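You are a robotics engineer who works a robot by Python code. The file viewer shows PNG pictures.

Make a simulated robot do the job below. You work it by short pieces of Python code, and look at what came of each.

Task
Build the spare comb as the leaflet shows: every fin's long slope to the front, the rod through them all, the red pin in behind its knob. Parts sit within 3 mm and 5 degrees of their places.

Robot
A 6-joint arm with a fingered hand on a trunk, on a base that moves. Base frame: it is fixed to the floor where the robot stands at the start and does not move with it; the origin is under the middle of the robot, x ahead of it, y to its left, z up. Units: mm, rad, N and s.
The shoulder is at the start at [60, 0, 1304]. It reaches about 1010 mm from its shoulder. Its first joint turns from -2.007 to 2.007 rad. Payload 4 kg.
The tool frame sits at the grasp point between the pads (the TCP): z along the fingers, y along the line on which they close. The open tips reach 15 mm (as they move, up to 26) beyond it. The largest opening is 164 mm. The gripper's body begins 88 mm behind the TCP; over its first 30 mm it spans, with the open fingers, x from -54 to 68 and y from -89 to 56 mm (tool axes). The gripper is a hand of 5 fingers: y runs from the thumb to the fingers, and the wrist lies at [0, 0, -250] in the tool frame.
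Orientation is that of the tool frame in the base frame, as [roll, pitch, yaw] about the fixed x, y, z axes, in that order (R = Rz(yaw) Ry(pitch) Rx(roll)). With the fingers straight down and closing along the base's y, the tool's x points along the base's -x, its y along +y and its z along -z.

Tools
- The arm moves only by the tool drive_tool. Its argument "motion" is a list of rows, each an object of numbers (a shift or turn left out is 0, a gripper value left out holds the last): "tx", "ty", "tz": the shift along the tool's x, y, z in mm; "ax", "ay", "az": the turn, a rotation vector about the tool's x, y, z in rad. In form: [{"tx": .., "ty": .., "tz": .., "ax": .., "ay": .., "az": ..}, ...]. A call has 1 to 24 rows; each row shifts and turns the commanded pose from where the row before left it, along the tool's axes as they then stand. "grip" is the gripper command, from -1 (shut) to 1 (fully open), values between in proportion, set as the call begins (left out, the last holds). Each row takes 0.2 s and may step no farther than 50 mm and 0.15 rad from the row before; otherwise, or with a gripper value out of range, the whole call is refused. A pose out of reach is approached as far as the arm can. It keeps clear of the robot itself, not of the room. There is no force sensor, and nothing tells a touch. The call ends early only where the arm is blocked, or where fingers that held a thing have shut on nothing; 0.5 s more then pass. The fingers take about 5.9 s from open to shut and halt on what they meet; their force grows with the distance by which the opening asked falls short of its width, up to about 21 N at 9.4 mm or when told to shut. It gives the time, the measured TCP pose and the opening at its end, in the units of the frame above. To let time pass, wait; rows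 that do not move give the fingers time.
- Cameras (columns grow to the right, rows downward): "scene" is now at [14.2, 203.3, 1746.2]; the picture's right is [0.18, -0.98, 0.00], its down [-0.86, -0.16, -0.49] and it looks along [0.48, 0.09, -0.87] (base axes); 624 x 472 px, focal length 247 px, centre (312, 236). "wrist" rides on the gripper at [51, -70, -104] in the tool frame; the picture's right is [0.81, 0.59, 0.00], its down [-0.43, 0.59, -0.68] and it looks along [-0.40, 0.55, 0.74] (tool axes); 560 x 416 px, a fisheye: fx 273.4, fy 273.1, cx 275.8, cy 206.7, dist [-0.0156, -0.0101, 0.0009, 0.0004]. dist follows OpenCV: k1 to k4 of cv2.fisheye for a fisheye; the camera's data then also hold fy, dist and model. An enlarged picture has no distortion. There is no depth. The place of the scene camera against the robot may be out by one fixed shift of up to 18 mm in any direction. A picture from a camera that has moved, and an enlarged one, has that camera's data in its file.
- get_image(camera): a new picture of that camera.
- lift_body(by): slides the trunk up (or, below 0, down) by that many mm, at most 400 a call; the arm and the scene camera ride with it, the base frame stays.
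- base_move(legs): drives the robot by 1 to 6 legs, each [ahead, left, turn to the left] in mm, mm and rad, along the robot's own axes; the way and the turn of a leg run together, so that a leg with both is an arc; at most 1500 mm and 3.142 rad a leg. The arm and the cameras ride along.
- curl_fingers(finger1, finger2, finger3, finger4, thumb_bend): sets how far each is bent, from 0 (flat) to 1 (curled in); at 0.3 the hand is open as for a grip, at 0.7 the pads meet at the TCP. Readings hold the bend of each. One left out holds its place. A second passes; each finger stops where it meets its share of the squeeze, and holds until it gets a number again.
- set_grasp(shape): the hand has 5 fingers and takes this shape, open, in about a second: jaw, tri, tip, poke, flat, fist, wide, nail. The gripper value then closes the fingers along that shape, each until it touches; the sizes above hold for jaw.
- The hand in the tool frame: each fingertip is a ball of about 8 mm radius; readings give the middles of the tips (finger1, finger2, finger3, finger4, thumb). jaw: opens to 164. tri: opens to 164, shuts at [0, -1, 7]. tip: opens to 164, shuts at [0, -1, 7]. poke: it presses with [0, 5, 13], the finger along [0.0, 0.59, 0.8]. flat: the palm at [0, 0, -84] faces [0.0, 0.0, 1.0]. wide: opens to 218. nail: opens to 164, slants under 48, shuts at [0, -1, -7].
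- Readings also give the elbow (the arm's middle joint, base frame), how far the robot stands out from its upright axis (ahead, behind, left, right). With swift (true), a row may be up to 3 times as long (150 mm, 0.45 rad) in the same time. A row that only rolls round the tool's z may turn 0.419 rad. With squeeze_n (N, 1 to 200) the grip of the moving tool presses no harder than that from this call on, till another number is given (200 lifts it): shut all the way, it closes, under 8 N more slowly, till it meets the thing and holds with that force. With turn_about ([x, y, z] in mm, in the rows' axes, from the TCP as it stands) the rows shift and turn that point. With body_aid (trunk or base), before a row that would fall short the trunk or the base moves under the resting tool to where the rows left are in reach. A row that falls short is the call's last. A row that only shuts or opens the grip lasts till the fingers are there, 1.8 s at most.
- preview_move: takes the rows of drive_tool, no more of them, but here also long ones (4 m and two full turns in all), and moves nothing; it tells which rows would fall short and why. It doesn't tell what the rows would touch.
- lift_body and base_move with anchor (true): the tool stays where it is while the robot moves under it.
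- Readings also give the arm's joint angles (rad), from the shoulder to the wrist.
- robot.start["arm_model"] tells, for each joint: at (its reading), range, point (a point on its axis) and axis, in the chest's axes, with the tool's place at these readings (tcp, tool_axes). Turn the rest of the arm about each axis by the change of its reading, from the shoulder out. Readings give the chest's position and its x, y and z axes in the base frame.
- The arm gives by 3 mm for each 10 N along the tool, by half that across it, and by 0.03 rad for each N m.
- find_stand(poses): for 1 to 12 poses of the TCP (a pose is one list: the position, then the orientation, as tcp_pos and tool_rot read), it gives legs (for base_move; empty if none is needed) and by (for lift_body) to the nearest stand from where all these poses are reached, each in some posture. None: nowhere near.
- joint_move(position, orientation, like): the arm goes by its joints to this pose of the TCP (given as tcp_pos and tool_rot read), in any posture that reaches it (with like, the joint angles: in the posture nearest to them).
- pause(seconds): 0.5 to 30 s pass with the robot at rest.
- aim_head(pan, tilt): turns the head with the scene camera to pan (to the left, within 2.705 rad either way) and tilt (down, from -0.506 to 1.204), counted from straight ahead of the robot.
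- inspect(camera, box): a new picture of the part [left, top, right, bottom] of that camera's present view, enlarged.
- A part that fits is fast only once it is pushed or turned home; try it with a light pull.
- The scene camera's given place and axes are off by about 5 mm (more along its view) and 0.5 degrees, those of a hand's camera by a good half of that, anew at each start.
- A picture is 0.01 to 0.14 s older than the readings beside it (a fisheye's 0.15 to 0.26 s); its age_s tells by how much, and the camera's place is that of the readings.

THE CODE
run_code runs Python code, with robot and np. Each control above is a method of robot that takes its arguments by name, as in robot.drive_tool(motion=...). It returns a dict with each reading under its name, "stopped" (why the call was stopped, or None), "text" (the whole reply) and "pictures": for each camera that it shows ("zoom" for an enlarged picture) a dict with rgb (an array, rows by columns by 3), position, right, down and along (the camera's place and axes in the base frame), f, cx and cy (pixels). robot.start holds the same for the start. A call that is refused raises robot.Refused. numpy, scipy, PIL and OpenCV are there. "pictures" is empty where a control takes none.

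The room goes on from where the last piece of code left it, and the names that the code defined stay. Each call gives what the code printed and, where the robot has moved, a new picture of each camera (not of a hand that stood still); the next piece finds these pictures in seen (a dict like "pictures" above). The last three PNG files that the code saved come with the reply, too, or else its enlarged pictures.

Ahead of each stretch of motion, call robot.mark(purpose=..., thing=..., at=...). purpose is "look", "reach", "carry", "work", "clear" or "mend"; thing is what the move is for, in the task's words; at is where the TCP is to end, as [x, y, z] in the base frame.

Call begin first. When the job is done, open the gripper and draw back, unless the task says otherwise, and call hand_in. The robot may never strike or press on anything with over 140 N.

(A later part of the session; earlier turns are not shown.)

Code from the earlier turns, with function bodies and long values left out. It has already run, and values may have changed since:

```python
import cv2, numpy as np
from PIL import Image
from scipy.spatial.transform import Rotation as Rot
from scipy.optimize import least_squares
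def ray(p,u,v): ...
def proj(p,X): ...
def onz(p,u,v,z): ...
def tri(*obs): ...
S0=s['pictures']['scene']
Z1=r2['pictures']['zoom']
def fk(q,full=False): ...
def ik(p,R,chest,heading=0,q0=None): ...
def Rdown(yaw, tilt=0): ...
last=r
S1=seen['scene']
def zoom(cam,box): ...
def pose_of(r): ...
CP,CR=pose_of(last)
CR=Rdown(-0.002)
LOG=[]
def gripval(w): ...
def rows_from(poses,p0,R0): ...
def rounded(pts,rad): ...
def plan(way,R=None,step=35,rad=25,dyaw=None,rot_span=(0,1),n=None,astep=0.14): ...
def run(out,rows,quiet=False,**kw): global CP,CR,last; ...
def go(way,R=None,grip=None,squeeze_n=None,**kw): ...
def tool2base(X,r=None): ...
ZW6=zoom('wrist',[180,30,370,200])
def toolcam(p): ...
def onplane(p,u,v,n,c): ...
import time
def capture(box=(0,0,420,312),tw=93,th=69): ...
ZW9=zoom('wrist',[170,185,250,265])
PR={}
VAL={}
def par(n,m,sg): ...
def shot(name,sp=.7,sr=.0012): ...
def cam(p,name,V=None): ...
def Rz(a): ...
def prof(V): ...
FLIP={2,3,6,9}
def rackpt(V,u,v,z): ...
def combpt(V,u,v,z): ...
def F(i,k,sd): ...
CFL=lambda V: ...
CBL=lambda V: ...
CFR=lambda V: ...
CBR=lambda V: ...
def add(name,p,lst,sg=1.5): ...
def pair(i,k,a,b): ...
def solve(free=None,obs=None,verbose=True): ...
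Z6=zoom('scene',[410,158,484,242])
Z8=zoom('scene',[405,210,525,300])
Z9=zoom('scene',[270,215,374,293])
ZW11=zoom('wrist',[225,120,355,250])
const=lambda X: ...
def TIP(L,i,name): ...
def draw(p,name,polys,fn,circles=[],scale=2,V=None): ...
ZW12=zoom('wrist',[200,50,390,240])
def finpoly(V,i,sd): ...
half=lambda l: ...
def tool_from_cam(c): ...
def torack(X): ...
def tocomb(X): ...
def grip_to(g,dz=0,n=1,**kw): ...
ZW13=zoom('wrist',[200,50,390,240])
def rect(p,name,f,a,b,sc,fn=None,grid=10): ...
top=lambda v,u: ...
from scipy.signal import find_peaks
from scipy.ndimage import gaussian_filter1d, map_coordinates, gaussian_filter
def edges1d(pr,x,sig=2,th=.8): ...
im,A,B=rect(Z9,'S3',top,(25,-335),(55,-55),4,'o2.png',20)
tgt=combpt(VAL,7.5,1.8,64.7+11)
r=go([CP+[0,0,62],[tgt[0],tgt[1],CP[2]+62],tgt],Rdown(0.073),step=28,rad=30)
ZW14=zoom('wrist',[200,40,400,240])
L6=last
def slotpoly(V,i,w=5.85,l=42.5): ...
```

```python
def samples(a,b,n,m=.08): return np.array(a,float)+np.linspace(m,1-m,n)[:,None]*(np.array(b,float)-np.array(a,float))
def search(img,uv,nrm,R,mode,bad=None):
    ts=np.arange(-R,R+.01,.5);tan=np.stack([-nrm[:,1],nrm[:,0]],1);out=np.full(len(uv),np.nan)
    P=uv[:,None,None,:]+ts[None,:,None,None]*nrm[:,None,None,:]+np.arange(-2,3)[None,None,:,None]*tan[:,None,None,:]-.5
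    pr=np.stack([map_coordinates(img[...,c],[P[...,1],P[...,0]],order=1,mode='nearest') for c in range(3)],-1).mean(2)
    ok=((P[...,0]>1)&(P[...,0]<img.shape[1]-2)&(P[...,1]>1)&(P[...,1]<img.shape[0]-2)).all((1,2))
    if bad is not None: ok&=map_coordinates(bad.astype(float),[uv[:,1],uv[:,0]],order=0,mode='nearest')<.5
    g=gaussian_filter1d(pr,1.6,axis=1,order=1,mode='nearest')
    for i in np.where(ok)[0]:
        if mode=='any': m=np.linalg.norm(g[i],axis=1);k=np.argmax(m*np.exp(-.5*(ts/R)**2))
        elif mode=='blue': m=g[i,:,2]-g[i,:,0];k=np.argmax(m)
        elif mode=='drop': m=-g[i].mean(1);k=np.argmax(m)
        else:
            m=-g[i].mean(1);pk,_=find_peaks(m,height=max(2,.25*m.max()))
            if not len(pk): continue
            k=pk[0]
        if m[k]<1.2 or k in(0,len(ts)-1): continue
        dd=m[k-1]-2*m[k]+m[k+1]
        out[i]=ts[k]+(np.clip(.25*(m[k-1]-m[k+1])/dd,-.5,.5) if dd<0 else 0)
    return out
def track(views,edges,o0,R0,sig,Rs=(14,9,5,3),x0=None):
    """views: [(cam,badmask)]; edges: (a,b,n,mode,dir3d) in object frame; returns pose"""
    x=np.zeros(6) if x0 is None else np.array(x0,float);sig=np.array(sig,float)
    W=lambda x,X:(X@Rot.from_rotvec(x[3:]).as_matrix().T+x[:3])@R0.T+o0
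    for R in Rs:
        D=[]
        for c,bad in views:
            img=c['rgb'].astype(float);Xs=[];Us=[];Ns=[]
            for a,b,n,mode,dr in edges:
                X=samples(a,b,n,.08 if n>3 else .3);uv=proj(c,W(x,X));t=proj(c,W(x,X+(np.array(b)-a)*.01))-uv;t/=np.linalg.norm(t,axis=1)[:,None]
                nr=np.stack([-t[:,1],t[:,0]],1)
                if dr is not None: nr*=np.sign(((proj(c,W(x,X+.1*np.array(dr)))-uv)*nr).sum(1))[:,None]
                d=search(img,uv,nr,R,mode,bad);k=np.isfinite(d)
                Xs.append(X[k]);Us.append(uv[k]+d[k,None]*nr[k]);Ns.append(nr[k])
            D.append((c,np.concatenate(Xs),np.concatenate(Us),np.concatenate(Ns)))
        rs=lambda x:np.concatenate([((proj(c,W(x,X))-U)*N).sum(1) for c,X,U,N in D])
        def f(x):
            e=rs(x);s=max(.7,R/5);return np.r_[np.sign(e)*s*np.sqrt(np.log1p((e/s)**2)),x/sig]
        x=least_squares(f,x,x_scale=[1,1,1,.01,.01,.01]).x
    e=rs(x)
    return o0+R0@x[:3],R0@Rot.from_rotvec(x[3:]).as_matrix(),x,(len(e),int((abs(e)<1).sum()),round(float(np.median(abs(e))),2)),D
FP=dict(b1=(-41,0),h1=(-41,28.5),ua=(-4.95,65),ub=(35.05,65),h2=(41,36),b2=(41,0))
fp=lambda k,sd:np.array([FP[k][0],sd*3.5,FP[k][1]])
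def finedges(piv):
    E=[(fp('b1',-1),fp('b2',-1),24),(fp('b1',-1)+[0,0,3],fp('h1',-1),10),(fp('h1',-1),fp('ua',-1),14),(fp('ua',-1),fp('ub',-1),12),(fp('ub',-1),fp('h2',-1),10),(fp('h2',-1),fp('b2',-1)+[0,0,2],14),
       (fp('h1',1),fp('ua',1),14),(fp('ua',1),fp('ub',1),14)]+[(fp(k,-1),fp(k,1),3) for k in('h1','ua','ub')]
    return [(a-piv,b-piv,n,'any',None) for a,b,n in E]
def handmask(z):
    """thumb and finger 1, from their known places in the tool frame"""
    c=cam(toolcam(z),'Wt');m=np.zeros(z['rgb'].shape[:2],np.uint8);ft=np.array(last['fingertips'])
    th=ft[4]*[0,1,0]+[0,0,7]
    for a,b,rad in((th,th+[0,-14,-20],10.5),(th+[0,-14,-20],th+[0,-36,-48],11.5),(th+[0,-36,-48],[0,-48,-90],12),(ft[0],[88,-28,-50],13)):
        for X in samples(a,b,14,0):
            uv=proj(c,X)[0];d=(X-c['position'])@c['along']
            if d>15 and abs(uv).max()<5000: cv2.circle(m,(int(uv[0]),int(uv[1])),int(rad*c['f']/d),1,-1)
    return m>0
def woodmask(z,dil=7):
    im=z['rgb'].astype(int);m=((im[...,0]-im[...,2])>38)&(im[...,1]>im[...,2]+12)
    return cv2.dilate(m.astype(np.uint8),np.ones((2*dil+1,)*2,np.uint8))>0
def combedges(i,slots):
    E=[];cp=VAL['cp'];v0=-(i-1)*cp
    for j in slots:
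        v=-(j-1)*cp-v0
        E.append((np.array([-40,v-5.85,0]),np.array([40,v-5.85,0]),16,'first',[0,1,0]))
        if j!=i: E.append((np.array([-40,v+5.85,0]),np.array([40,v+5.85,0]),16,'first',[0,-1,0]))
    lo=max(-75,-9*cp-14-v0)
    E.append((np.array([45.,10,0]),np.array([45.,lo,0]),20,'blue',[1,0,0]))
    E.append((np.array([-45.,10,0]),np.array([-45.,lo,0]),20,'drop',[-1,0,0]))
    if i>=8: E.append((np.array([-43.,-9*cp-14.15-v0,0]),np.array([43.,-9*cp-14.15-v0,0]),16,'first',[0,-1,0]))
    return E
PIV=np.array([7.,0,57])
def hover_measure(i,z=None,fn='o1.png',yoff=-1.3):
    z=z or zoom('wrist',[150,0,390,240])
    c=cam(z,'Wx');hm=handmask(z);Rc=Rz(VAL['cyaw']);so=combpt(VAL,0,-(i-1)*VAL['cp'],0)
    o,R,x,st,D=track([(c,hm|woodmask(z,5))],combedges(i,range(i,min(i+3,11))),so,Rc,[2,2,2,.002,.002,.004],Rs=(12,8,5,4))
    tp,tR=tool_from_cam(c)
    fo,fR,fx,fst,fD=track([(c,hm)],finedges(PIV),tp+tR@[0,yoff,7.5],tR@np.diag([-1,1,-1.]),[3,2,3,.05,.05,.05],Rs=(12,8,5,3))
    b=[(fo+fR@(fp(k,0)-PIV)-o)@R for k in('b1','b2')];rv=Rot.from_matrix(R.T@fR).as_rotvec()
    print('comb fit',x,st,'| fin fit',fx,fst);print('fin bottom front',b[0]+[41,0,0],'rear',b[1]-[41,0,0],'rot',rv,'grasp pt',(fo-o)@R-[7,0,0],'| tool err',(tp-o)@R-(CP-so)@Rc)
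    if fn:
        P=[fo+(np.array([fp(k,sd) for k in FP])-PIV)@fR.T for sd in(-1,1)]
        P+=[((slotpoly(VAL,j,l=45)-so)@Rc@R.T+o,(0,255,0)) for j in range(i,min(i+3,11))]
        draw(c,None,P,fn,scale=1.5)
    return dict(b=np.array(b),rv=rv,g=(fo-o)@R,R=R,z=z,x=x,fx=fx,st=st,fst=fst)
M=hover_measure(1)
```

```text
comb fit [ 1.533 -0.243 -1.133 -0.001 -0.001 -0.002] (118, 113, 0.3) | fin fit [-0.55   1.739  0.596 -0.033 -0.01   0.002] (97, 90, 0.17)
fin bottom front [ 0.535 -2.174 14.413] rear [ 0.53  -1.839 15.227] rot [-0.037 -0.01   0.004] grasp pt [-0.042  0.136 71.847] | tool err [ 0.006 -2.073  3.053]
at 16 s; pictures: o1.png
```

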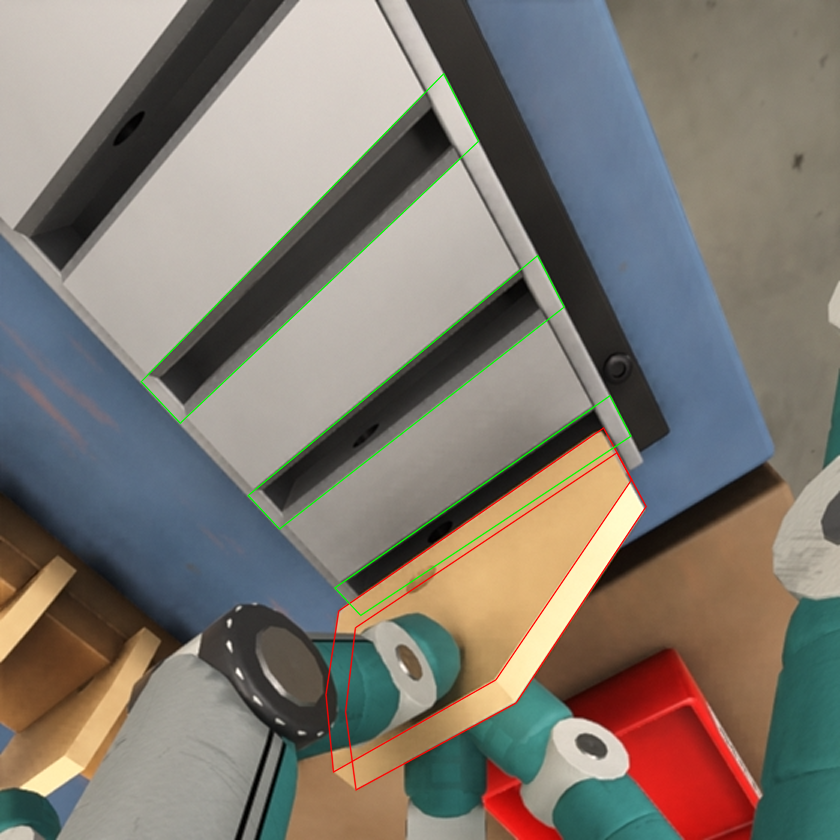

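```python
c=cam(M['z'],'Wx');Rc=M['R'];o=combpt(VAL,*M['x'][:3])
def hit(c,u,v,o,R,ax,val):
    n=R[:,ax];return (onplane(c,u,v,n,o@n+val)-o)@R
print('hole slot2',hit(c,366/1.5,435/1.5,o,Rc,1,-34.45+3.9),'slot1',hit(c,441/1.5,530/1.5,o,Rc,1,3.9),'slot3',hit(c,129/1.5,129/1.5,o,Rc,1,-3*34.45-3.9))
c14=cam(ZW14,'Wx');fR=Rc@Rot.from_rotvec(M['rv']).as_matrix();fo=o+Rc@M['g']-fR@PIV
print('fin hole',hit(c14,364/2,662/2,fo,fR,1,-3.5),hit(c14,338/2,686/2,fo,fR,1,-3.5),hit(c14,390/2,639/2,fo,fR,1,-3.5))
print('comb hole',hit(c14,264/2,401/2,o,Rc,1,-30.55),hit(c14,241/2,422/2,o,Rc,1,-30.55),hit(c14,288/2,380/2,o,Rc,1,-30.55))
print('floor corner',hit(c14,132/2,482/2,o,Rc,1,-30.55))
rect(c14,None,lambda u,z:o+Rc@np.array([u,-30.55,z]),(50,-50),(5,-45),8,'o1.png',5);
```

```text
hole slot2 [ 13.343 -30.55  -14.632] slot1 [ 13.049   3.9   -15.14 ] slot3 [  13.297 -107.25   -13.758]
fin hole [12.062 -3.5   12.623] [16.556 -3.5   14.323] [ 7.603 -3.5   11.194]
comb hole [ 13.417 -30.55  -14.539] [ 17.81 -30.55 -13.11] [  8.822 -30.55  -15.521]
floor corner [ 44.487 -30.55  -29.563]
at 16 s; pictures: o1.png
```

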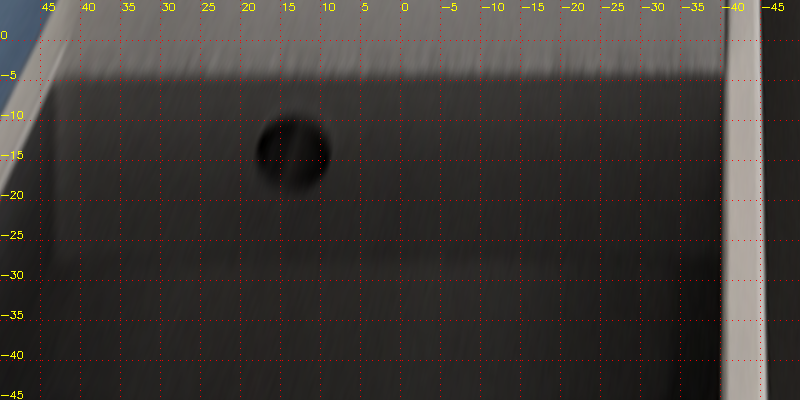

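```python
print([hit(c14,u/2,v/2,o,Rc,2,0) for u,v in((63,497),(541,100),(220,666),(675,350))])
U0=1.35;DEPTH=27
def lower(M,extra=0.7,stop=None):
    Rc=M['R'];dR=Rc@Rot.from_rotvec(-M['rv']).as_matrix()@Rc.T
    piv=CR@np.array([0,0,7.5])
    d=np.array([7+U0,0,0])-M['g']*[1,1,0];dz=M['g'][2]-57+DEPTH+extra
    if stop is not None: dz=M['g'][2]-57-stop
    p1=CP+piv-dR@piv+Rc@d;R1=dR@CR;gap=M['g'][2]-57
    zs=[max(gap-8,1),gap-2,gap+4]
    zs+=list(np.linspace(zs[-1],dz,4)[1:])
    out=[(p1-[0,0,a],R1) for a in zs if a<=dz+1e-6]
    return run(out,rows_from(out,CP,CR))
r=lower(M)
M2=hover_measure(1)
```

```text
[array([ 41.96 , -40.463,  -0.   ]), array([-40.306, -40.509,  -0.   ]), array([41.86 , -6.185, -0.   ]), array([-40.239,  -5.918,  -0.   ])]
t 17.9 rows 6 cmd [324.615 707.948 936.873] err [ 0.185 -0.448  5.427] rot err [-0.004 -0.    -0.003] open 4.2 stopped None
comb fit [ 0.167  1.127 -0.935 -0.    -0.001 -0.001] (96, 96, 0.24) | fin fit [-1.039  1.39   1.611 -0.038 -0.005  0.013] (77, 69, 0.18)
fin bottom front [  0.465  -1.205 -23.33 ] rear [  0.463  -0.67  -23.644] rot [-0.003  0.004  0.007] grasp pt [ 0.681 -0.73  33.485] | tool err [-0.193 -2.415  6.208]
at 18 s; pictures: scene, wrist, o1.png
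```

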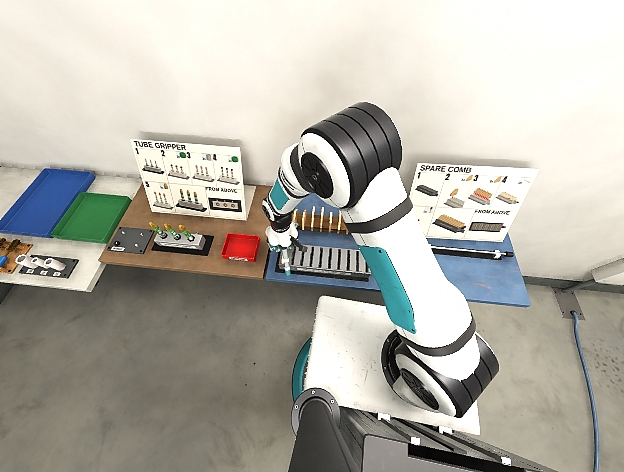

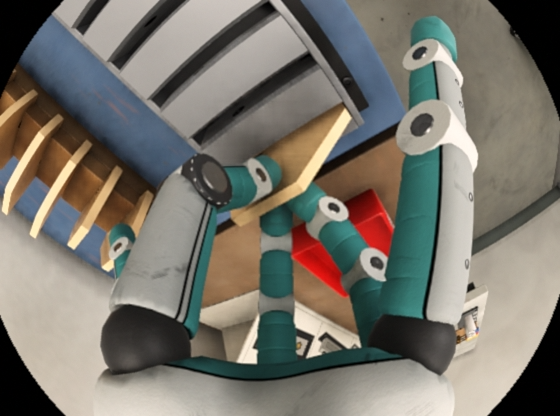

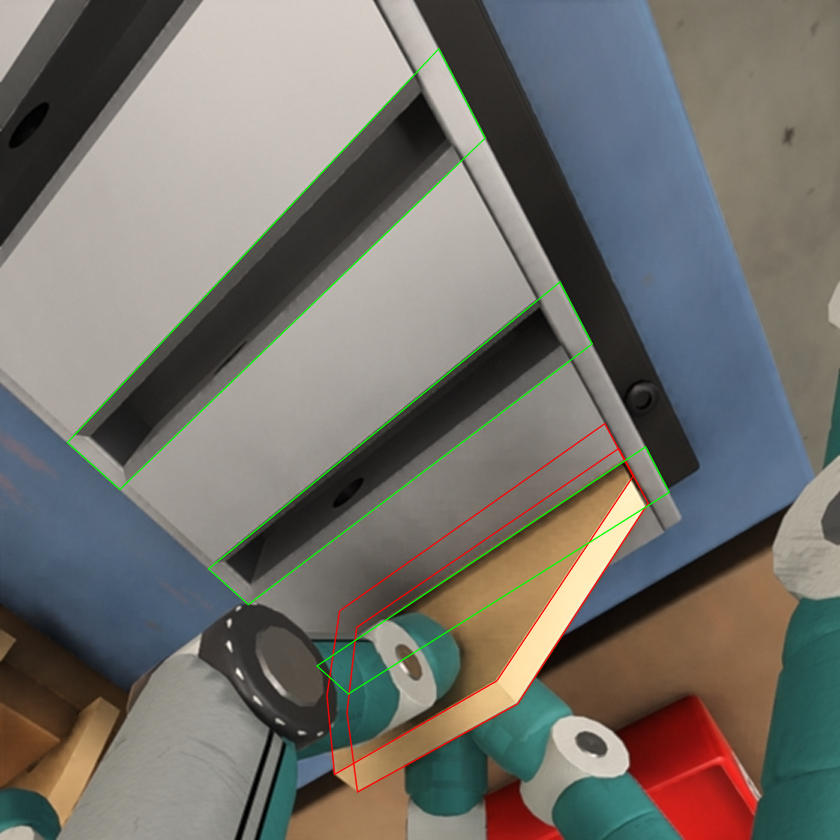

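```python
Za=zoom('wrist',[160,110,260,210]);Zb=zoom('wrist',[230,80,330,180]);Zc=zoom('wrist',[280,0,390,130]);Zd=zoom('wrist',[110,0,220,110])
def bright(z,g=.5): 
    q=dict(z);q['rgb']=(255*(z['rgb']/255.)**g).astype(np.uint8);return q
Image.fromarray(np.vstack([np.hstack([bright(Za)['rgb'],bright(Zb)['rgb']]),np.hstack([bright(Zc)['rgb'],bright(Zd)['rgb']])])).save('o1.png')
print(last['text'])
```

```text
time: 17.9
tcp_pos: [324.8, 707.5, 942.3]
tool_rot: [3.108, -0.01, -3.075]
opening: 4.2
shape: tri
bend: [0.18, 0.69, 0.69, 0.17, 0.68]
fingertips: [[98.4, -31.3, 0.6], [6.9, 7.2, 7.3], [-5.9, 8.7, 7.4], [-99.5, -33.1, -0.4], [-0.4, -10.1, 5.6]]
joint angles: [-0.843, 0.761, 0.0, 1.899, 0.072, 0.464, -0.859]
elbow: [180.7, 532.7, 1533.8]
joints allow a turn about the tool's z of: [3.84, -2.094]
trunk travel left (down, up): [-832.0, 158.0]
robot x, y, heading: [-61.0, 328.1, -0.004]
stands out: [500.0, 323.0, 433.0, 308.0]
chest position: [-60.7, 331.2, 1304.2]
chest axes: [[1.0, -0.0015, -0.0002], [0.0015, 1.0, -0.0016], [0.0002, 0.0016, 1.0]]
head pan, tilt: [0.18, 1.063]
at 18 s; pictures: o1.png
```

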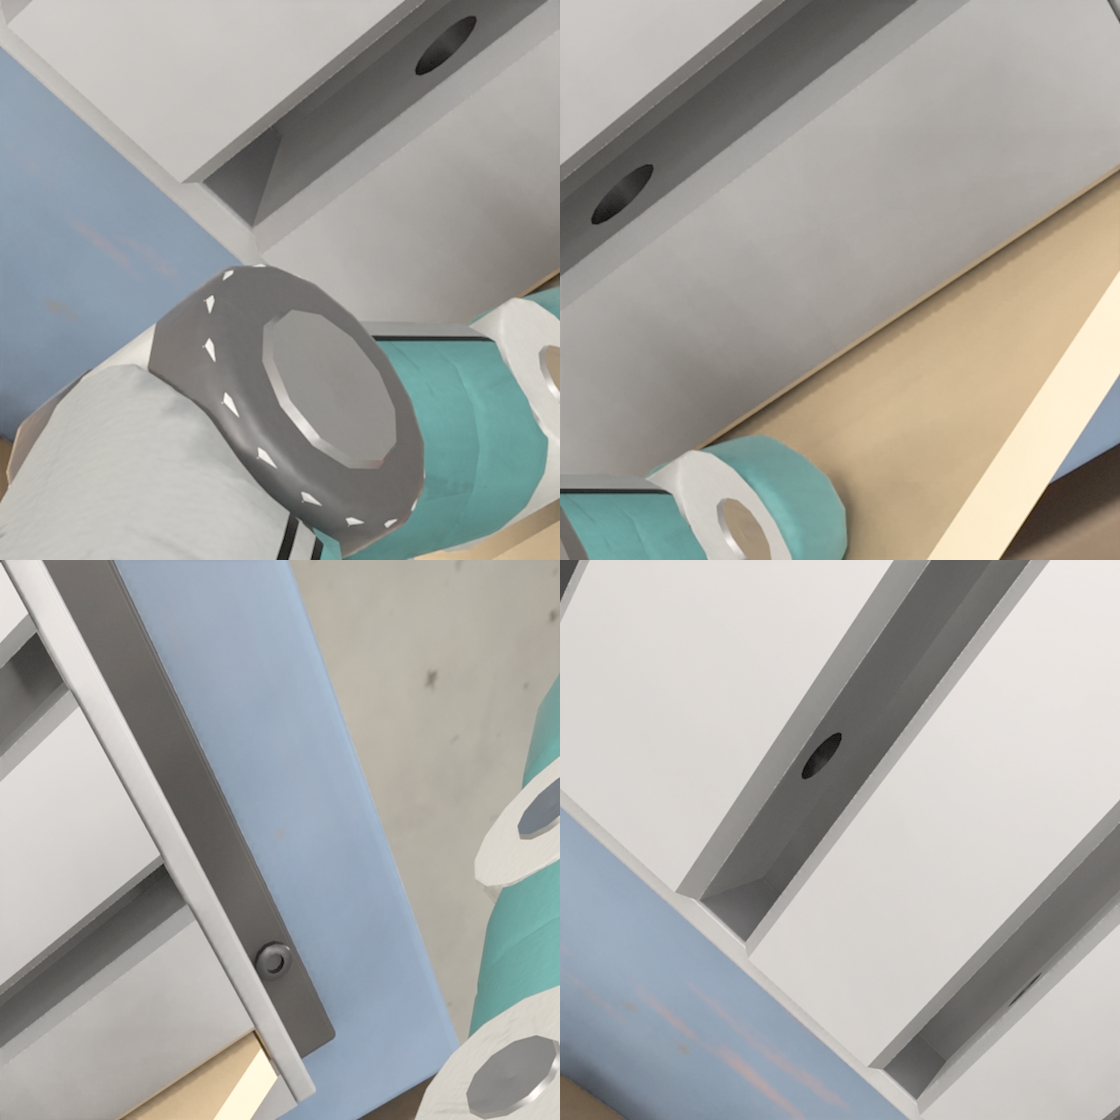

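```python
Rc=M2['R'];o=combpt(VAL,*M2['x'][:3])
def incomb(z,j,o=o,Rc=Rc):
    c=cam(z,'Wx');q=dict(c);q.update(position=(c['position']-o)@Rc+[0,(j-1)*VAL['cp'],0],right=c['right']@Rc,down=c['down']@Rc,along=c['along']@Rc);return q
X,e=tri((incomb(Za,2),252,226),(incomb(Zd,4),185,381));print('corner top',X,e)
print('divider corner +v',tri((incomb(Za,2),266,263),(incomb(Zd,4),189,400)),'-v',tri((incomb(Za,2),183,181),(incomb(Zd,4),114,332),(incomb(Zd,3),311,506)))
print('floor',onplane(incomb(Za,2),279,133,[1,0,0],X[0]),onplane(incomb(Zd,4),208,314,[1,0,0],X[0]),onplane(incomb(Zd,4),139,339,[1,0,0],X[0]),onplane(incomb(Zd,3),384,502,[1,0,0],X[0]))
for w in(3.7,4,4.3): print(w,onplane(incomb(Za,2),445,45,[0,1,0],w),onplane(incomb(Zd,4),261.5,196,[0,1,0],-w))
print('fin h1 corner',onplane(incomb(Zc,1),260,487,[0,1,0],-3.5),onplane(incomb(Zc,1),277,516,[0,1,0],3.5))
print('front outer corner',onplane(incomb(Zc,1),315,532,[0,1,0],14.15))
```

```text
corner top [42.725  3.639 -3.817] [0.1, 0.1]
divider corner +v (array([42.012,  6.393,  1.296]), [0.1, 0.1]) -v (array([42.563, -5.831, -0.476]), [0.1, 0.4, 0.4])
floor [ 42.725   3.09  -25.727] [ 42.725  -3.977 -28.609] [42.725 -3.972 -3.843] [ 42.725   3.528 -24.107]
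3.7 [ 13.245   3.7   -13.171] [ 12.978  -3.7   -12.73 ]
4 [ 13.62    4.    -14.214] [ 13.459  -4.    -14.074]
4.3 [ 13.994   4.3   -15.257] [ 13.941  -4.3   -15.418]
fin h1 corner [-39.629  -3.5     3.003] [-39.773   3.5     3.371]
front outer corner [-44.508  14.15   -1.434]
at 18 s; pictures: none, as the robot has not moved
```

```python
robot.mark(purpose='clear',thing='first fin',at=CP.tolist())
r=grip_to(gripval(16))
print(r['fingertips'])
M3=hover_measure(1)
```

```text
t 19.4 rows 1 cmd [324.615 707.948 936.873] err [ 0.885 -0.448  0.027] rot err [-0.006  0.001 -0.003] open 16.6 stopped None
[[109.5, -35.7, -6.7], [10.5, 13.0, 7.3], [-10.4, 13.0, 7.3], [-109.5, -36.6, -7.1], [0.1, -16.5, 6.6]]
comb fit [ 1.059  1.053 -1.638 -0.    -0.001 -0.002] (86, 86, 0.13) | fin fit [-0.791 -1.131  0.28  -0.017  0.014  0.059] (56, 42, 0.51)
fin bottom front [ -0.063  -5.01  -28.93 ] rear [ -0.198  -0.696 -30.792] rot [0.016 0.023 0.052] grasp pt [ 1.2   -3.372 26.957] | tool err [ 0.117 -2.57   1.096]
at 19 s; pictures: scene, wrist, o1.png
```

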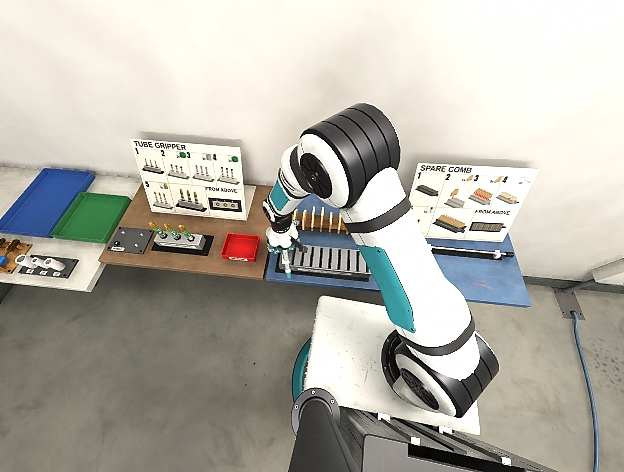

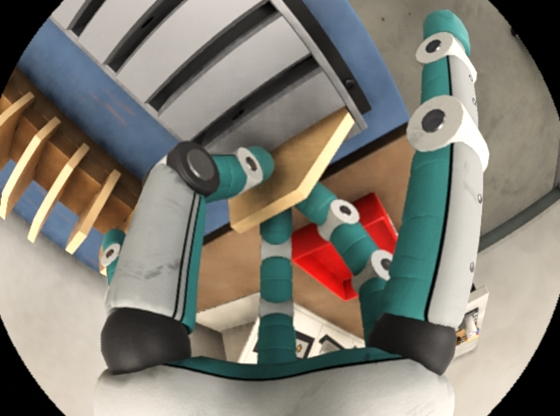

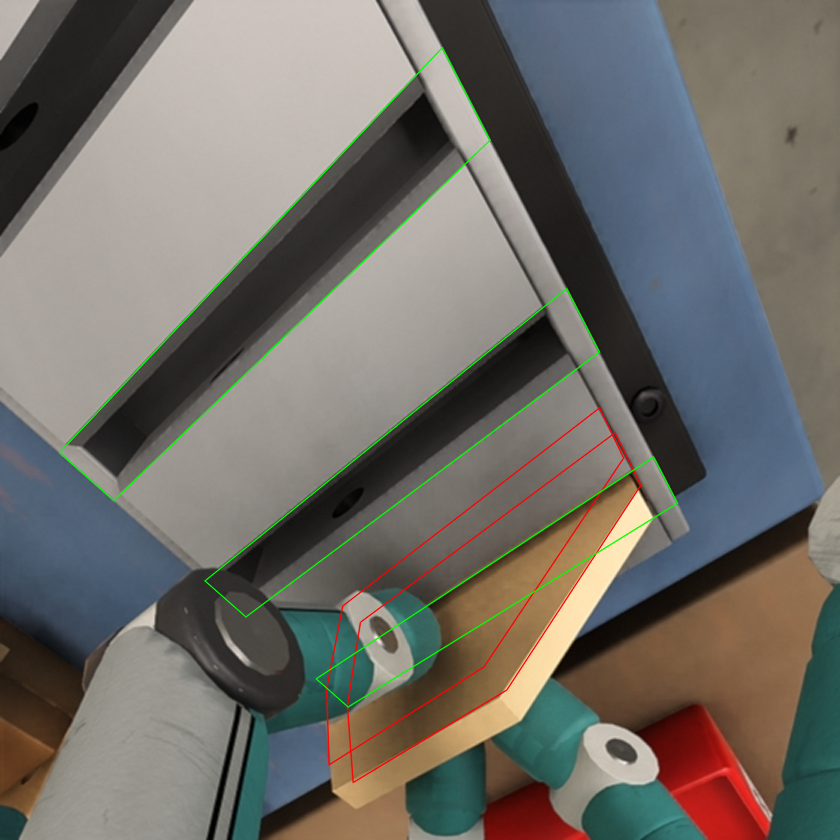

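```python
def seated(j,z,o,Rc,i,mask,fn=None,sig=(.5,.4,3,.012,.02,.006)):
    c=cam(z,'Wx');piv=np.array([0,0,12.])
    E=[e for k,e in enumerate(finedges(piv)) if k not in(0,1,5)]
    o0=o+Rc@np.array([1.2,(i-j)*VAL['cp'],-25+12])
    fo,fR,fx,st,D=track([(c,mask)],E,o0,Rc,sig,Rs=(7,5,3))
    print('seated fin',j,'u,v',fx[:2]+[1.2,0],'bottom z',round(fx[2]-25,2),'rot',fx[3:],st)
    if fn: draw(c,None,[fo+(np.array([fp(k,sd) for k in FP])-piv)@fR.T for sd in(-1,1)],fn,scale=1.5)
seated(1,M3['z'],combpt(VAL,*M3['x'][:3]),M3['R'],1,handmask(M3['z']),'o1.png')
a=rect(ZW12,'W4',lambda u,z:rackpt(VAL,u,-3.5,z),(45,-45),(70,-5),8,'o2.png',5)
fR=M['R']@Rot.from_rotvec(M['rv']).as_matrix();fo=combpt(VAL,*M['x'][:3])+M['R']@M['g']-fR@PIV
b=rect(c14,None,lambda u,z:fo+fR@np.array([u,-3.5,z]),(45,-45),(70,-5),8,'o3.png',5)
```

```text
seated fin 1 u,v [ 1.221 -0.096] bottom z -24.14 rot [ 0.008 -0.002  0.002] (71, 71, 0.16)
at 19 s; pictures: o1.png, o2.png, o3.png
```

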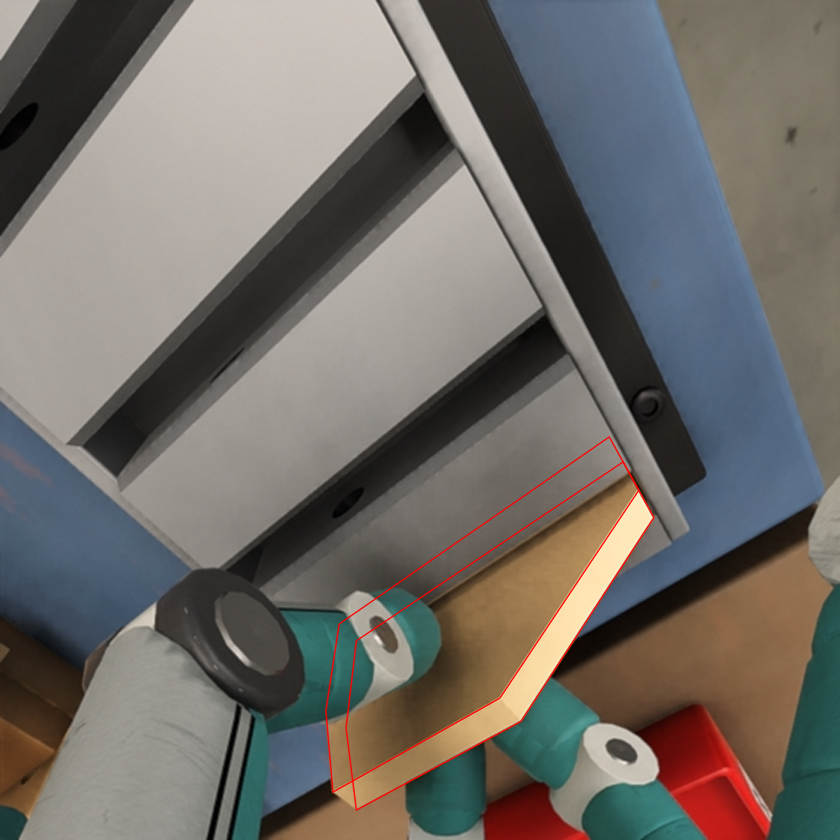

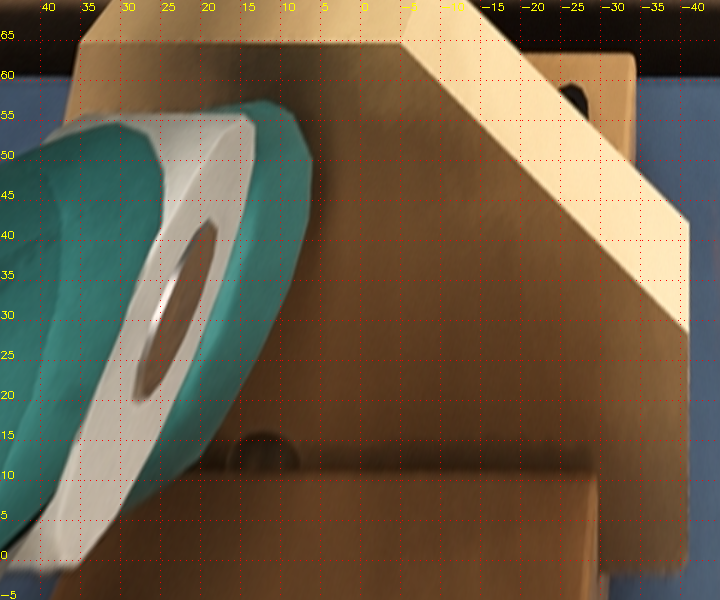

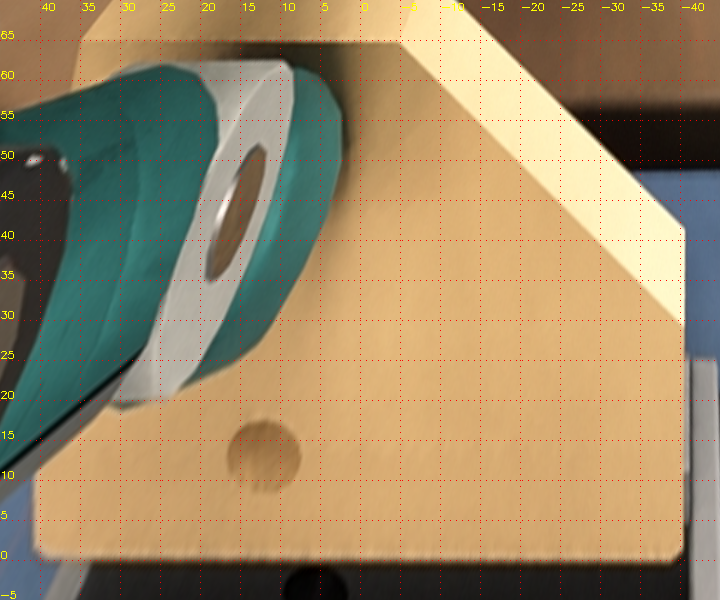

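```python
FP['b1']=(-41,-1.3);FP['b2']=(41,-1.3);DEPTH=24.1;U0=1.2
keep=last;last=L6;Mx=hover_measure(1,M['z'],fn=None);last=keep
c=cam(S1,'S1');print('other leaflet',onz(c,247,219,850),tri((c,241,147),(cam(S0,'S0'),152,152)))
print('our leaflet',onz(cam(Z1,'S0'),73,408,850),tri((cam(Z1,'S0'),92,61),(cam(Z6,'S3'),148,29)),onz(cam(Z8,'S3'),510,167,850))
def plan(way,R=None,step=35,rad=25,dyaw=None,rot_span=(0,1),yaw_span=(0,1),n=None,astep=0.14):
    P=rounded([CP]+list(way),rad);d=np.r_[0,np.cumsum(np.linalg.norm(np.diff(P,axis=0),axis=1))]
    if R is None: R=CR
    Rb=R if dyaw is None else Rz(-dyaw)@R
    rv=Rot.from_matrix(CR.T@Rb).as_rotvec()
    for N in ([n] if n else range(1,60)):
        t=np.arange(1,N+1)/N
        sN=(0.35*t+0.65*(3*t*t-2*t**3))*d[-1]
        def sp(s,k):
            a,b=np.round(s[0]*N)/N,max(np.round(s[1]*N),1)/N
            u=np.clip((t-a)/max(b-a,1e-6),0,1);return (1-k)*u+k*(3*u*u-2*u**3)
        out=[]
        for si,ui,wi in zip(sN,sp(rot_span,.25),sp(yaw_span,.6)):
            p=np.array([np.interp(si,d,P[:,k]) for k in range(3)])
            Ri=CR@Rot.from_rotvec(rv*ui).as_matrix()
            if dyaw is not None: Ri=Rz(dyaw*wi)@Ri
            out.append((p,Ri))
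        rows=rows_from(out,CP,CR)
        for w in rows:
            for k in w:
                if abs(w[k])<1e-7: w[k]=0.
        if np.allclose(out[-1][1],R,atol=1e-5) and max(np.linalg.norm([w['tx'],w['ty'],w['tz']]) for w in rows)<=step and max(np.linalg.norm([w['ax'],w['ay'],w['az']]) for w in rows)<=astep: break
    return out,rows
```

```text
comb fit [ 1.533 -0.243 -1.133 -0.001 -0.001 -0.002] (118, 113, 0.3) | fin fit [-0.361  2.002  0.28  -0.025 -0.014  0.   ] (97, 91, 0.17)
fin bottom front [ 1.022 -1.461 12.55 ] rear [ 1.013 -1.236 13.767] rot [-0.03  -0.015  0.003] grasp pt [ 0.147  0.398 71.53 ] | tool err [-1.46  -1.656 45.604]
other leaflet [470.523 915.293 850.   ] (array([ 614.862,  923.187, 1102.081]), [9.1, 9.1])
our leaflet [503.201 263.487 850.   ] (array([ 655.241,  282.318, 1110.538]), [0.2, 0.2]) [ 555.466 -155.67   850.   ]
at 19 s; pictures: none, as the robot has not moved
```

```python
def grasp_pos(i,dz=0):
    sg=-1 if i in FLIP else 1
    return rackpt(VAL,7*sg,-VAL['rp']*(i-1)+1.2*sg,64+dz)
def to_fin(i,corr=(0,0,0)):
    tgt=grasp_pos(i,24)+corr;zt=992
    robot.mark(purpose='reach',thing=f'fin {i}',at=grasp_pos(i).tolist())
    way=[[CP[0],CP[1],zt],[tgt[0],tgt[1],zt+(8 if i in FLIP else 0)],tgt]
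    if i in FLIP:
        way[0][2]+=8
        try: return go(way,Rdown(VAL['ryaw']-np.pi),dyaw=-np.pi,rot_span=(0,.2),yaw_span=(.2,.9),astep=.4,step=30,rad=30,grip=gripval(16))
        except robot.Refused as e:
            print(e);return go(way,Rdown(VAL['ryaw']-np.pi),dyaw=-np.pi,rot_span=(0,.2),yaw_span=(.15,.9),astep=.148,step=30,rad=30,grip=gripval(16))
    return go(way,Rdown(VAL['ryaw']),rot_span=(.2,.8),step=32,rad=28,grip=gripval(16))
def rack_measure(i,fn='o1.png',z=None):
    z=z or zoom('wrist',[150,0,390,240]);c=cam(z,'Wx');hm=handmask(z);Rr=Rz(VAL['ryaw']);o0=rackpt(VAL,0,-VAL['rp']*(i-1),57)
    cp_=(c['position']-o0)@Rr;E=[]
    for j in ([i] if i in FLIP else range(i,min(i+3,11))):
        Rj=Rz(np.pi if j in FLIP else 0);off=np.array([0,-VAL['rp']*(j-i),-57]);g=lambda k,sd:Rj@fp(k,sd)+off
        for sd in(-1,1):
            E+=[(g('h1',sd),g('ua',sd),12,'any',None),(g('ua',sd),g('ub',sd),12,'any',None)]
        E+=[(g(k,-1),g(k,1),3,'any',None) for k in('h1','ua','ub')]
        if j==i: E+=[(g('b1',-1),g('h1',-1),10,'any',None),(g('ub',-1),g('h2',-1),8,'any',None),(g('h2',-1),g('b2',-1),10,'any',None)]
    best=None
    for x0 in([0,0,0,0,0,0],[0,2.5,0,0,0,0],[0,-2.5,0,0,0,0]):
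        t=track([(c,hm)],E,o0,Rr,[2,2,2,.002,.002,.005],Rs=(12,8,5,3),x0=x0)
        if best is None or t[3][1]>best[3][1]: best=t
    o,R,x,st,D=best
    tp,tR=tool_from_cam(c);rel=(tp-o)@R+[0,0,57]
    print('rack fit',x,st,'TCP on fin',rel,'tool err',rel-((CP-o0)@Rr+[0,0,57]),'yaw err',Rot.from_matrix(R.T@tR@Rdown(np.pi if i in FLIP else 0).T).as_rotvec())
    if fn: draw(c,None,[o+np.array([a,b])@R.T for a,b,*_ in E],fn,scale=1.25)
    return dict(rel=rel,x=x,st=st,z=z)
r=to_fin(2)
K2=rack_measure(2)
```

```text
row 4 steps farther than a row can; nothing moved
t 24.7 rows 24 cmd [ 434.08   701.835 1000.   ] err [0.62  1.165 0.   ] rot err [-0.001  0.003 -0.002] open 16.7 stopped None
t 27.8 rows 14 cmd [481.297 699.199 956.936] err [ 1.303 -0.799 -0.236] rot err [-0.001  0.004  0.   ] open 16.7 stopped None
rack fit [-3.379 -2.057 -0.911 -0.     0.001 -0.001] (46, 44, 0.1) TCP on fin [-2.262  0.469 87.851] tool err [ 4.738  1.669 -0.149] yaw err [-0.001  0.003 -0.   ]
at 28 s; pictures: scene, wrist, o1.png
```

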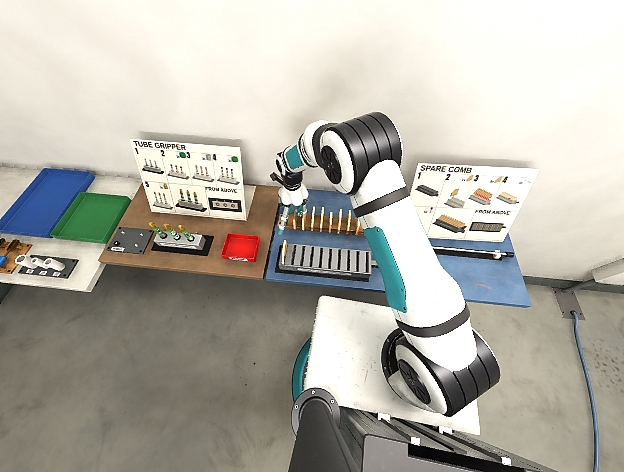

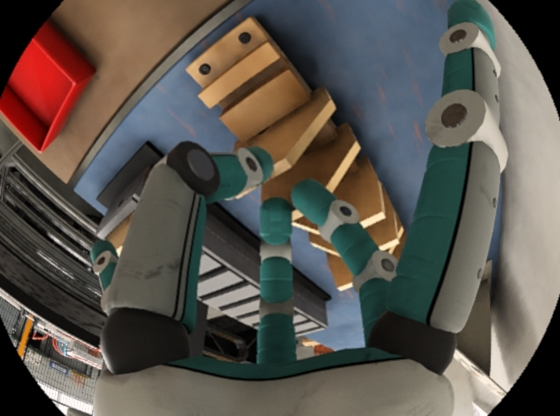

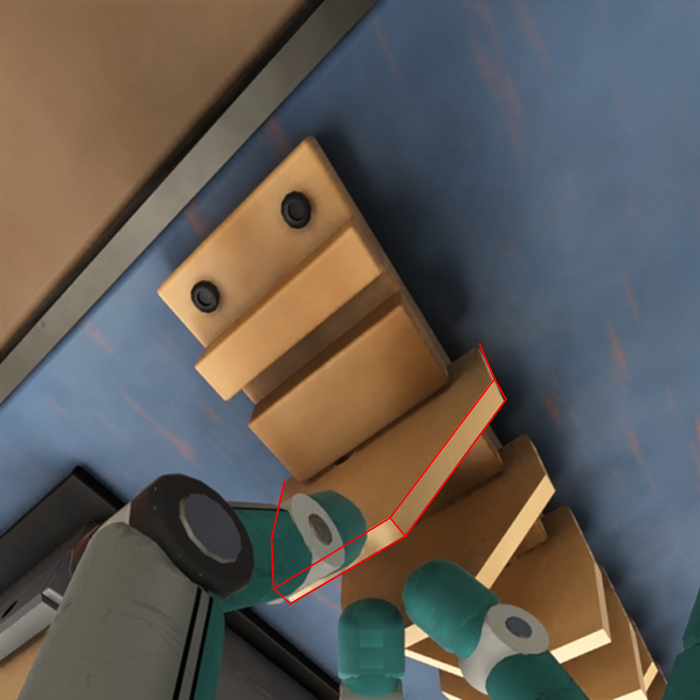

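```python
c=cam(K2['z'],'Wx');Rr=Rz(VAL['ryaw'])
fs=[F(2,k,sd) for k in('h1','ua','ub') for sd in(-1,1)]
uv=proj(c,[f(VAL)+Rr@K2['x'][:3] for f in fs]);add('W8',K2['z'],list(zip(fs,map(tuple,uv))),1)
def SL(j,a,b): return lambda V:combpt(V,a*45,-(j-1)*V['cp']+b*5.85,0)
for nm,Mm in(('W6',M),('W7',M3)):
    c=cam(Mm['z'],'Wx');fs=[SL(j,a,b) for j in(1,2,3) for a in(-1,1) for b in(-1,1)]
    uv=proj(c,[combpt(VAL,*Mm['x'][:3])+Mm['R']@tocomb(f(VAL)) for f in fs]);add(nm,Mm['z'],list(zip(fs,map(tuple,uv))),1.5)
solve()
keep=last;K2=rack_measure(2,fn=None,z=K2['z']);last=L6;Mx=hover_measure(1,M['z'],fn=None);last=keep
for z,n,l in((ZW9,'W2',LOG[0]),(ZW11,'W3',LOG[1]),(ZW12,'W4',LOG[2]),(M['z'],'W6',LOG[4]),(M3['z'],'W7',LOG[6]),(K2['z'],'W8',LOG[-1])):
    p,R=tool_from_cam(cam(z,n));print(n,p-l[0],np.array(l[2]['tcp_pos'])-l[0],Rot.from_matrix(R@l[1].T).as_rotvec())
print(torack(tool_from_cam(cam(ZW12,'W4'))[0]))
```

```text
W2 0.7 1.2 | W2 1.3 2.9 | W2 1.3 2.3 | W1 1.1 2.0 | S0 0.5 0.9 | S1 0.5 0.7 | S2 0.7 1.4 | W2 2.2 2.3 | S0 1.3 1.6 | W0 1.2 1.6 | W3 1.7 5.6 | W3 1.0 1.2 | S3 0.5 0.9 | S3 2.4 2.4 | S2 1.4 2.2 | Wt 5.2 6.8 | W4 1.0 2.7 | W8 0.2 0.3 | W6 0.1 0.2 | W7 0.2 0.3 | 
rx=484.4±0.5, ry=735.8±0.5, rz=870.8±0.8, ryaw=0.07157±0.002, rp=36.07±0.09, L=81.62±0.3, H=64.78±0.3, h1=28.48±0.3, h2=35.88±0.6, ua=-4.932±0.1, ub=34.92±0.2, t=6.965±0.08, cx=315.7±0.5, cy=705.6±0.6, cz=904±0.9, cyaw=0.07156±0.002, cp=34.48±0.07, cW=44.84±0.4, cE=14.19±0.1, cE2=14±5, w0=-0.7221±0.3, w1=-2.396±0.4, w2=2.148±0.8, w3=-0.006201±0.001, w4=0.0007565±0.002, w5=0.001422±0.002, s0=-5.413±3, s1=5.511±4, s2=-5.787±2, s3=0.0001782±0.004, s4=0.0009658±0.003, s5=-0.0007227±0.002, fu1=-0.07059±0.3, fv1=-0.1147±0.2, fu2=-0.0144±0.3, fv2=-0.00228±0.1, fu3=0.06655±0.3, fv3=0.1472±0.2, fu4=-0.07222±0.4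, fv4=-0.01989±0.2, fu5=0.00864±0.3, fv5=0.05117±0.1, fu6=0.07336±0.3, fv6=0.009241±0.1, fu7=-0.01056±0.3, fv7=-0.02507±0.1, fu8=-0.1175±0.4, fv8=0.006399±0.2, fu9=0.1476±0.4, fv9=-0.06179±0.2, fu10=-0.01466±0.4, fv10=0.0144±0.2
rack fit [-1.064 -0.187 -1.317 -0.     0.    -0.001] (48, 46, 0.11) TCP on fin [-3.246 -0.404 86.375] tool err [ 2.43  -0.201  0.257] yaw err [-0.001  0.003 -0.   ]
comb fit [ 0.593 -0.816  0.149 -0.001 -0.001 -0.   ] (118, 110, 0.28) | fin fit [-1.339  1.097  1.832 -0.026 -0.014  0.   ] (97, 91, 0.16)
fin bottom front [ 1.023 -1.471 12.6  ] rear [ 1.015 -1.212 13.756] rot [-0.03  -0.014  0.003] grasp pt [ 0.191  0.418 71.545] | tool err [-156.174   18.838   24.257]
W2 [ 1.002 -0.049 -3.318] [ 1.9 -0.8 -4. ] [-0.001 -0.001 -0.002]
W3 [-0.57  -1.237 -2.267] [-0.788 -0.191 -1.965] [-0.003 -0.001  0.003]
W4 [ 0.812 -0.601  0.165] [-0.442  0.086  0.926] [-0.004 -0.     0.004]
W6 [ 0.997 -1.453  1.786] [ 0.477 -1.656  0.176] [-0.004 -0.002  0.001]
W7 [ 1.187 -1.84  -0.311] [ 0.885 -0.448  0.027] [-0.005 -0.    -0.005]
W8 [ 2.161 -0.461 -0.675] [ 1.303 -0.799 -0.236] [-0.002  0.003 -0.001]
[ 8.892  2.494 64.62 ]
at 28 s; pictures: none, as the robot has not moved
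```

```python
def pick(i,K):
    sg=-1 if i in FLIP else 1;Rr=Rz(VAL['ryaw'])
    want=np.array([7*sg,1.1*sg,63.5]);d=want-K['rel']
    assert K['st'][1]>.7*K['st'][0] and abs(d[0])<6 and abs(d[1])<4,(d,K['st'])
    p=CP+Rr@(d*[1,1,0]);dz=d[2]-1.2
    out=[(p+[0,0,dz*k],CR) for k in(.3,.7,1)]
    run(out,rows_from(out,CP,CR))
    K=rack_measure(i,fn=None);e=want-K['rel']
    assert K['st'][1]>.6*K['st'][0] and abs(e[1])<2.5 and abs(e[2])<4,(e,K['st'])
    r=grip_to(-1,dz=e[2] if abs(e[2])>1.5 else 0,squeeze_n=12)
    ft=np.array(r['fingertips']);gap=ft[1:3,1].mean()-ft[4,1]-16;print('gap',round(gap,1))
def flip_path(tgt,R,dyaw,ztop,up,down):
    p0=CP.copy();N=24;Rb=Rz(-dyaw)@R;rv=Rot.from_matrix(CR.T@Rb).as_rotvec();out=[]
    a,b=len(up)-2,N-len(down)+1
    for k in range(1,N+1):
        u=np.clip((k-a)/(b-a),0,1);u=.4*u+.6*(3*u*u-2*u**3)
        p=p0+(tgt-p0)*u
        p[2]=p0[2]+(ztop-p0[2])*up[k-1] if k<=len(up) else ztop+(tgt[2]-ztop)*down[k-1-N] if k>N-len(down) else ztop
        w=np.clip((k-2)/22,0,1)
        out.append((p,Rz(dyaw*w)@CR@Rot.from_rotvec(rv*w).as_matrix()))
    return out,rows_from(out,CP,CR)
TILT=np.array([0.03,0.008,0]);HC=np.zeros(3)
def to_slot(i):
    Rc=Rz(VAL['cyaw']);R=Rc@Rot.from_rotvec(TILT).as_matrix()@Rdown(0)
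    tgt=combpt(VAL,7+U0-.8+HC[0],-(i-1)*VAL['cp']+1.4+HC[1],63.5+11)
    robot.mark(purpose='carry',thing=f'fin {i}',at=(tgt-[0,0,11+DEPTH]).tolist())
    if i in FLIP: return run(*flip_path(tgt,R,np.pi,1024,(.1,.31,.58,.83,.97,1),(.05,.3,.7,1)))
    zt=tgt[2]+22
    return go([[CP[0],CP[1],zt],[tgt[0],tgt[1],zt],tgt],R,step=30,rad=28,rot_span=(.3,.85))
pick(2,K2)
r=to_slot(2)
M=hover_measure(2,yoff=-.3)
```

```text
t 28.8 rows 3 cmd [477.602 698.236 932.862] err [ 0.498 -1.636 -1.462] rot err [-0.001  0.004  0.   ] open 16.7 stopped None
rack fit [-0.304 -1.58  -2.028 -0.    -0.     0.   ] (71, 71, 0.22) TCP on fin [-7.521 -0.797 64.536] tool err [1.908 0.102 2.493] yaw err [-0.003  0.003  0.   ]
t 30.3 rows 1 cmd [477.602 698.236 932.862] err [ 0.598 -1.736 -1.262] rot err [-0.001  0.003  0.   ] open 5.9 stopped None
gap 1.1
t 35.6 rows 24 cmd [325.462 673.099 978.481] err [ 0.638 -0.999 -0.081] rot err [-0.    -0.002  0.004] open 5.8 stopped None
comb fit [ 0.071  0.54   0.216 -0.001 -0.002  0.021] (117, 112, 0.49) | fin fit [-0.378 -0.739  4.134 -0.018  0.006  0.007] (98, 94, 0.13)
fin bottom front [-0.453 -1.365 13.278] rear [-0.465 -2.238 12.134] rot [ 0.015  0.014 -0.011] grasp pt [ 0.344 -2.733 70.896] | tool err [ 0.364 -3.213 -0.208]
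at 36 s; pictures: scene, wrist, o1.png
```

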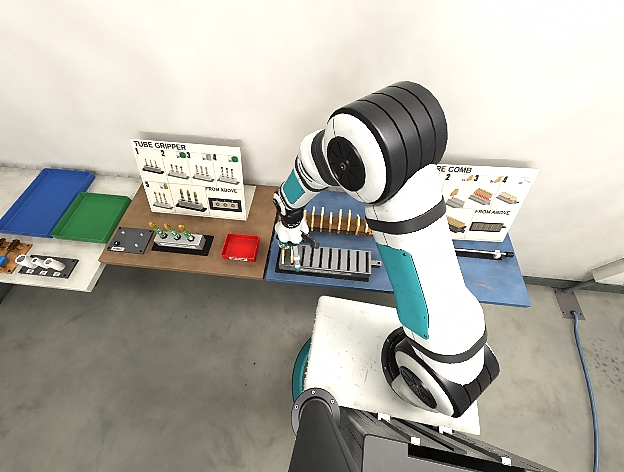

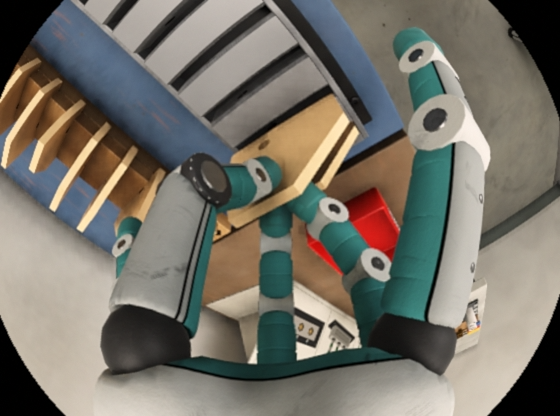

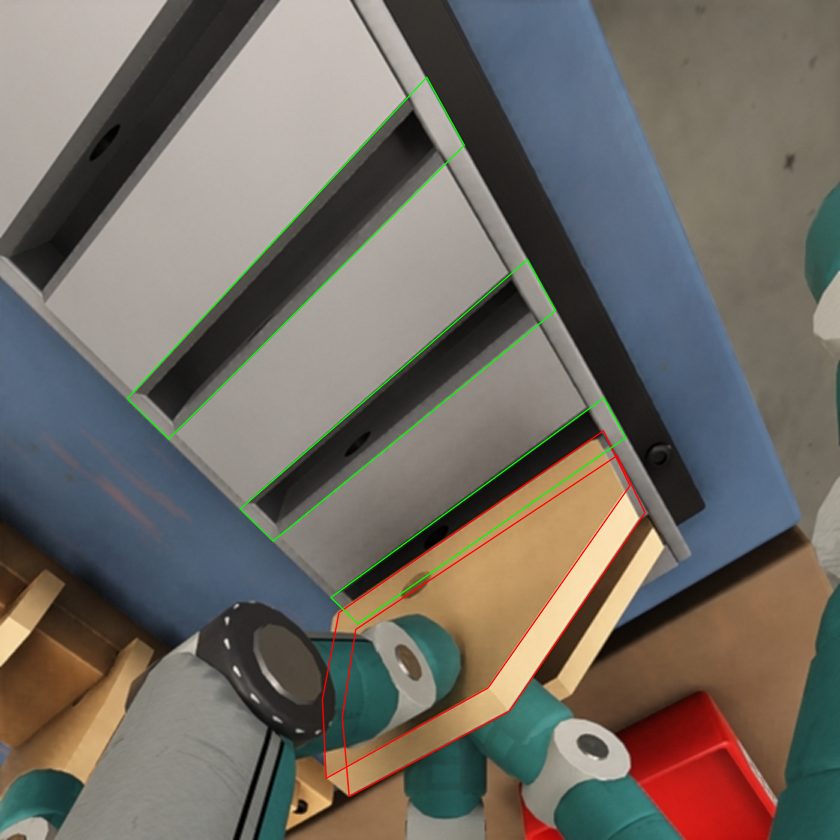

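```python
M=hover_measure(2,yoff=-.3,fn=None);print(M['z']['age_s'])
time.sleep(.5)
r=robot.get_image(camera='wrist');print(r['text'])
M=hover_measure(2,yoff=-.3,fn=None);print(M['z']['age_s'])
print(last['joint angles'],last['fingertips'])
```

```text
comb fit [ 0.067  0.543  0.203 -0.001 -0.002  0.021] (117, 112, 0.48) | fin fit [-0.37  -0.742  4.14  -0.018  0.007  0.007] (98, 94, 0.13)
fin bottom front [-0.463 -1.38  13.312] rear [-0.475 -2.235 12.141] rot [ 0.015  0.014 -0.011] grasp pt [ 0.354 -2.74  70.914] | tool err [ 0.367 -3.216 -0.196]
0.232
taken
comb fit [ 0.067  0.543  0.206 -0.001 -0.002  0.021] (117, 113, 0.47) | fin fit [-0.38  -0.744  4.14  -0.018  0.006  0.007] (98, 94, 0.14)
fin bottom front [-0.453 -1.372 13.293] rear [-0.466 -2.242 12.149] rot [ 0.015  0.014 -0.011] grasp pt [ 0.344 -2.742 70.911] | tool err [ 0.367 -3.216 -0.199]
0.232
[-0.792, 0.63, 0.0, 2.014, 0.063, 0.48, -0.909] [[89.2, -29.7, 5.1], [6.5, 7.7, 6.8], [-6.4, 6.7, 6.1], [-91.6, -30.1, 4.0], [0.3, -10.1, 5.9]]
at 36 s; pictures: 066_zoom.png, 068_zoom.png
```

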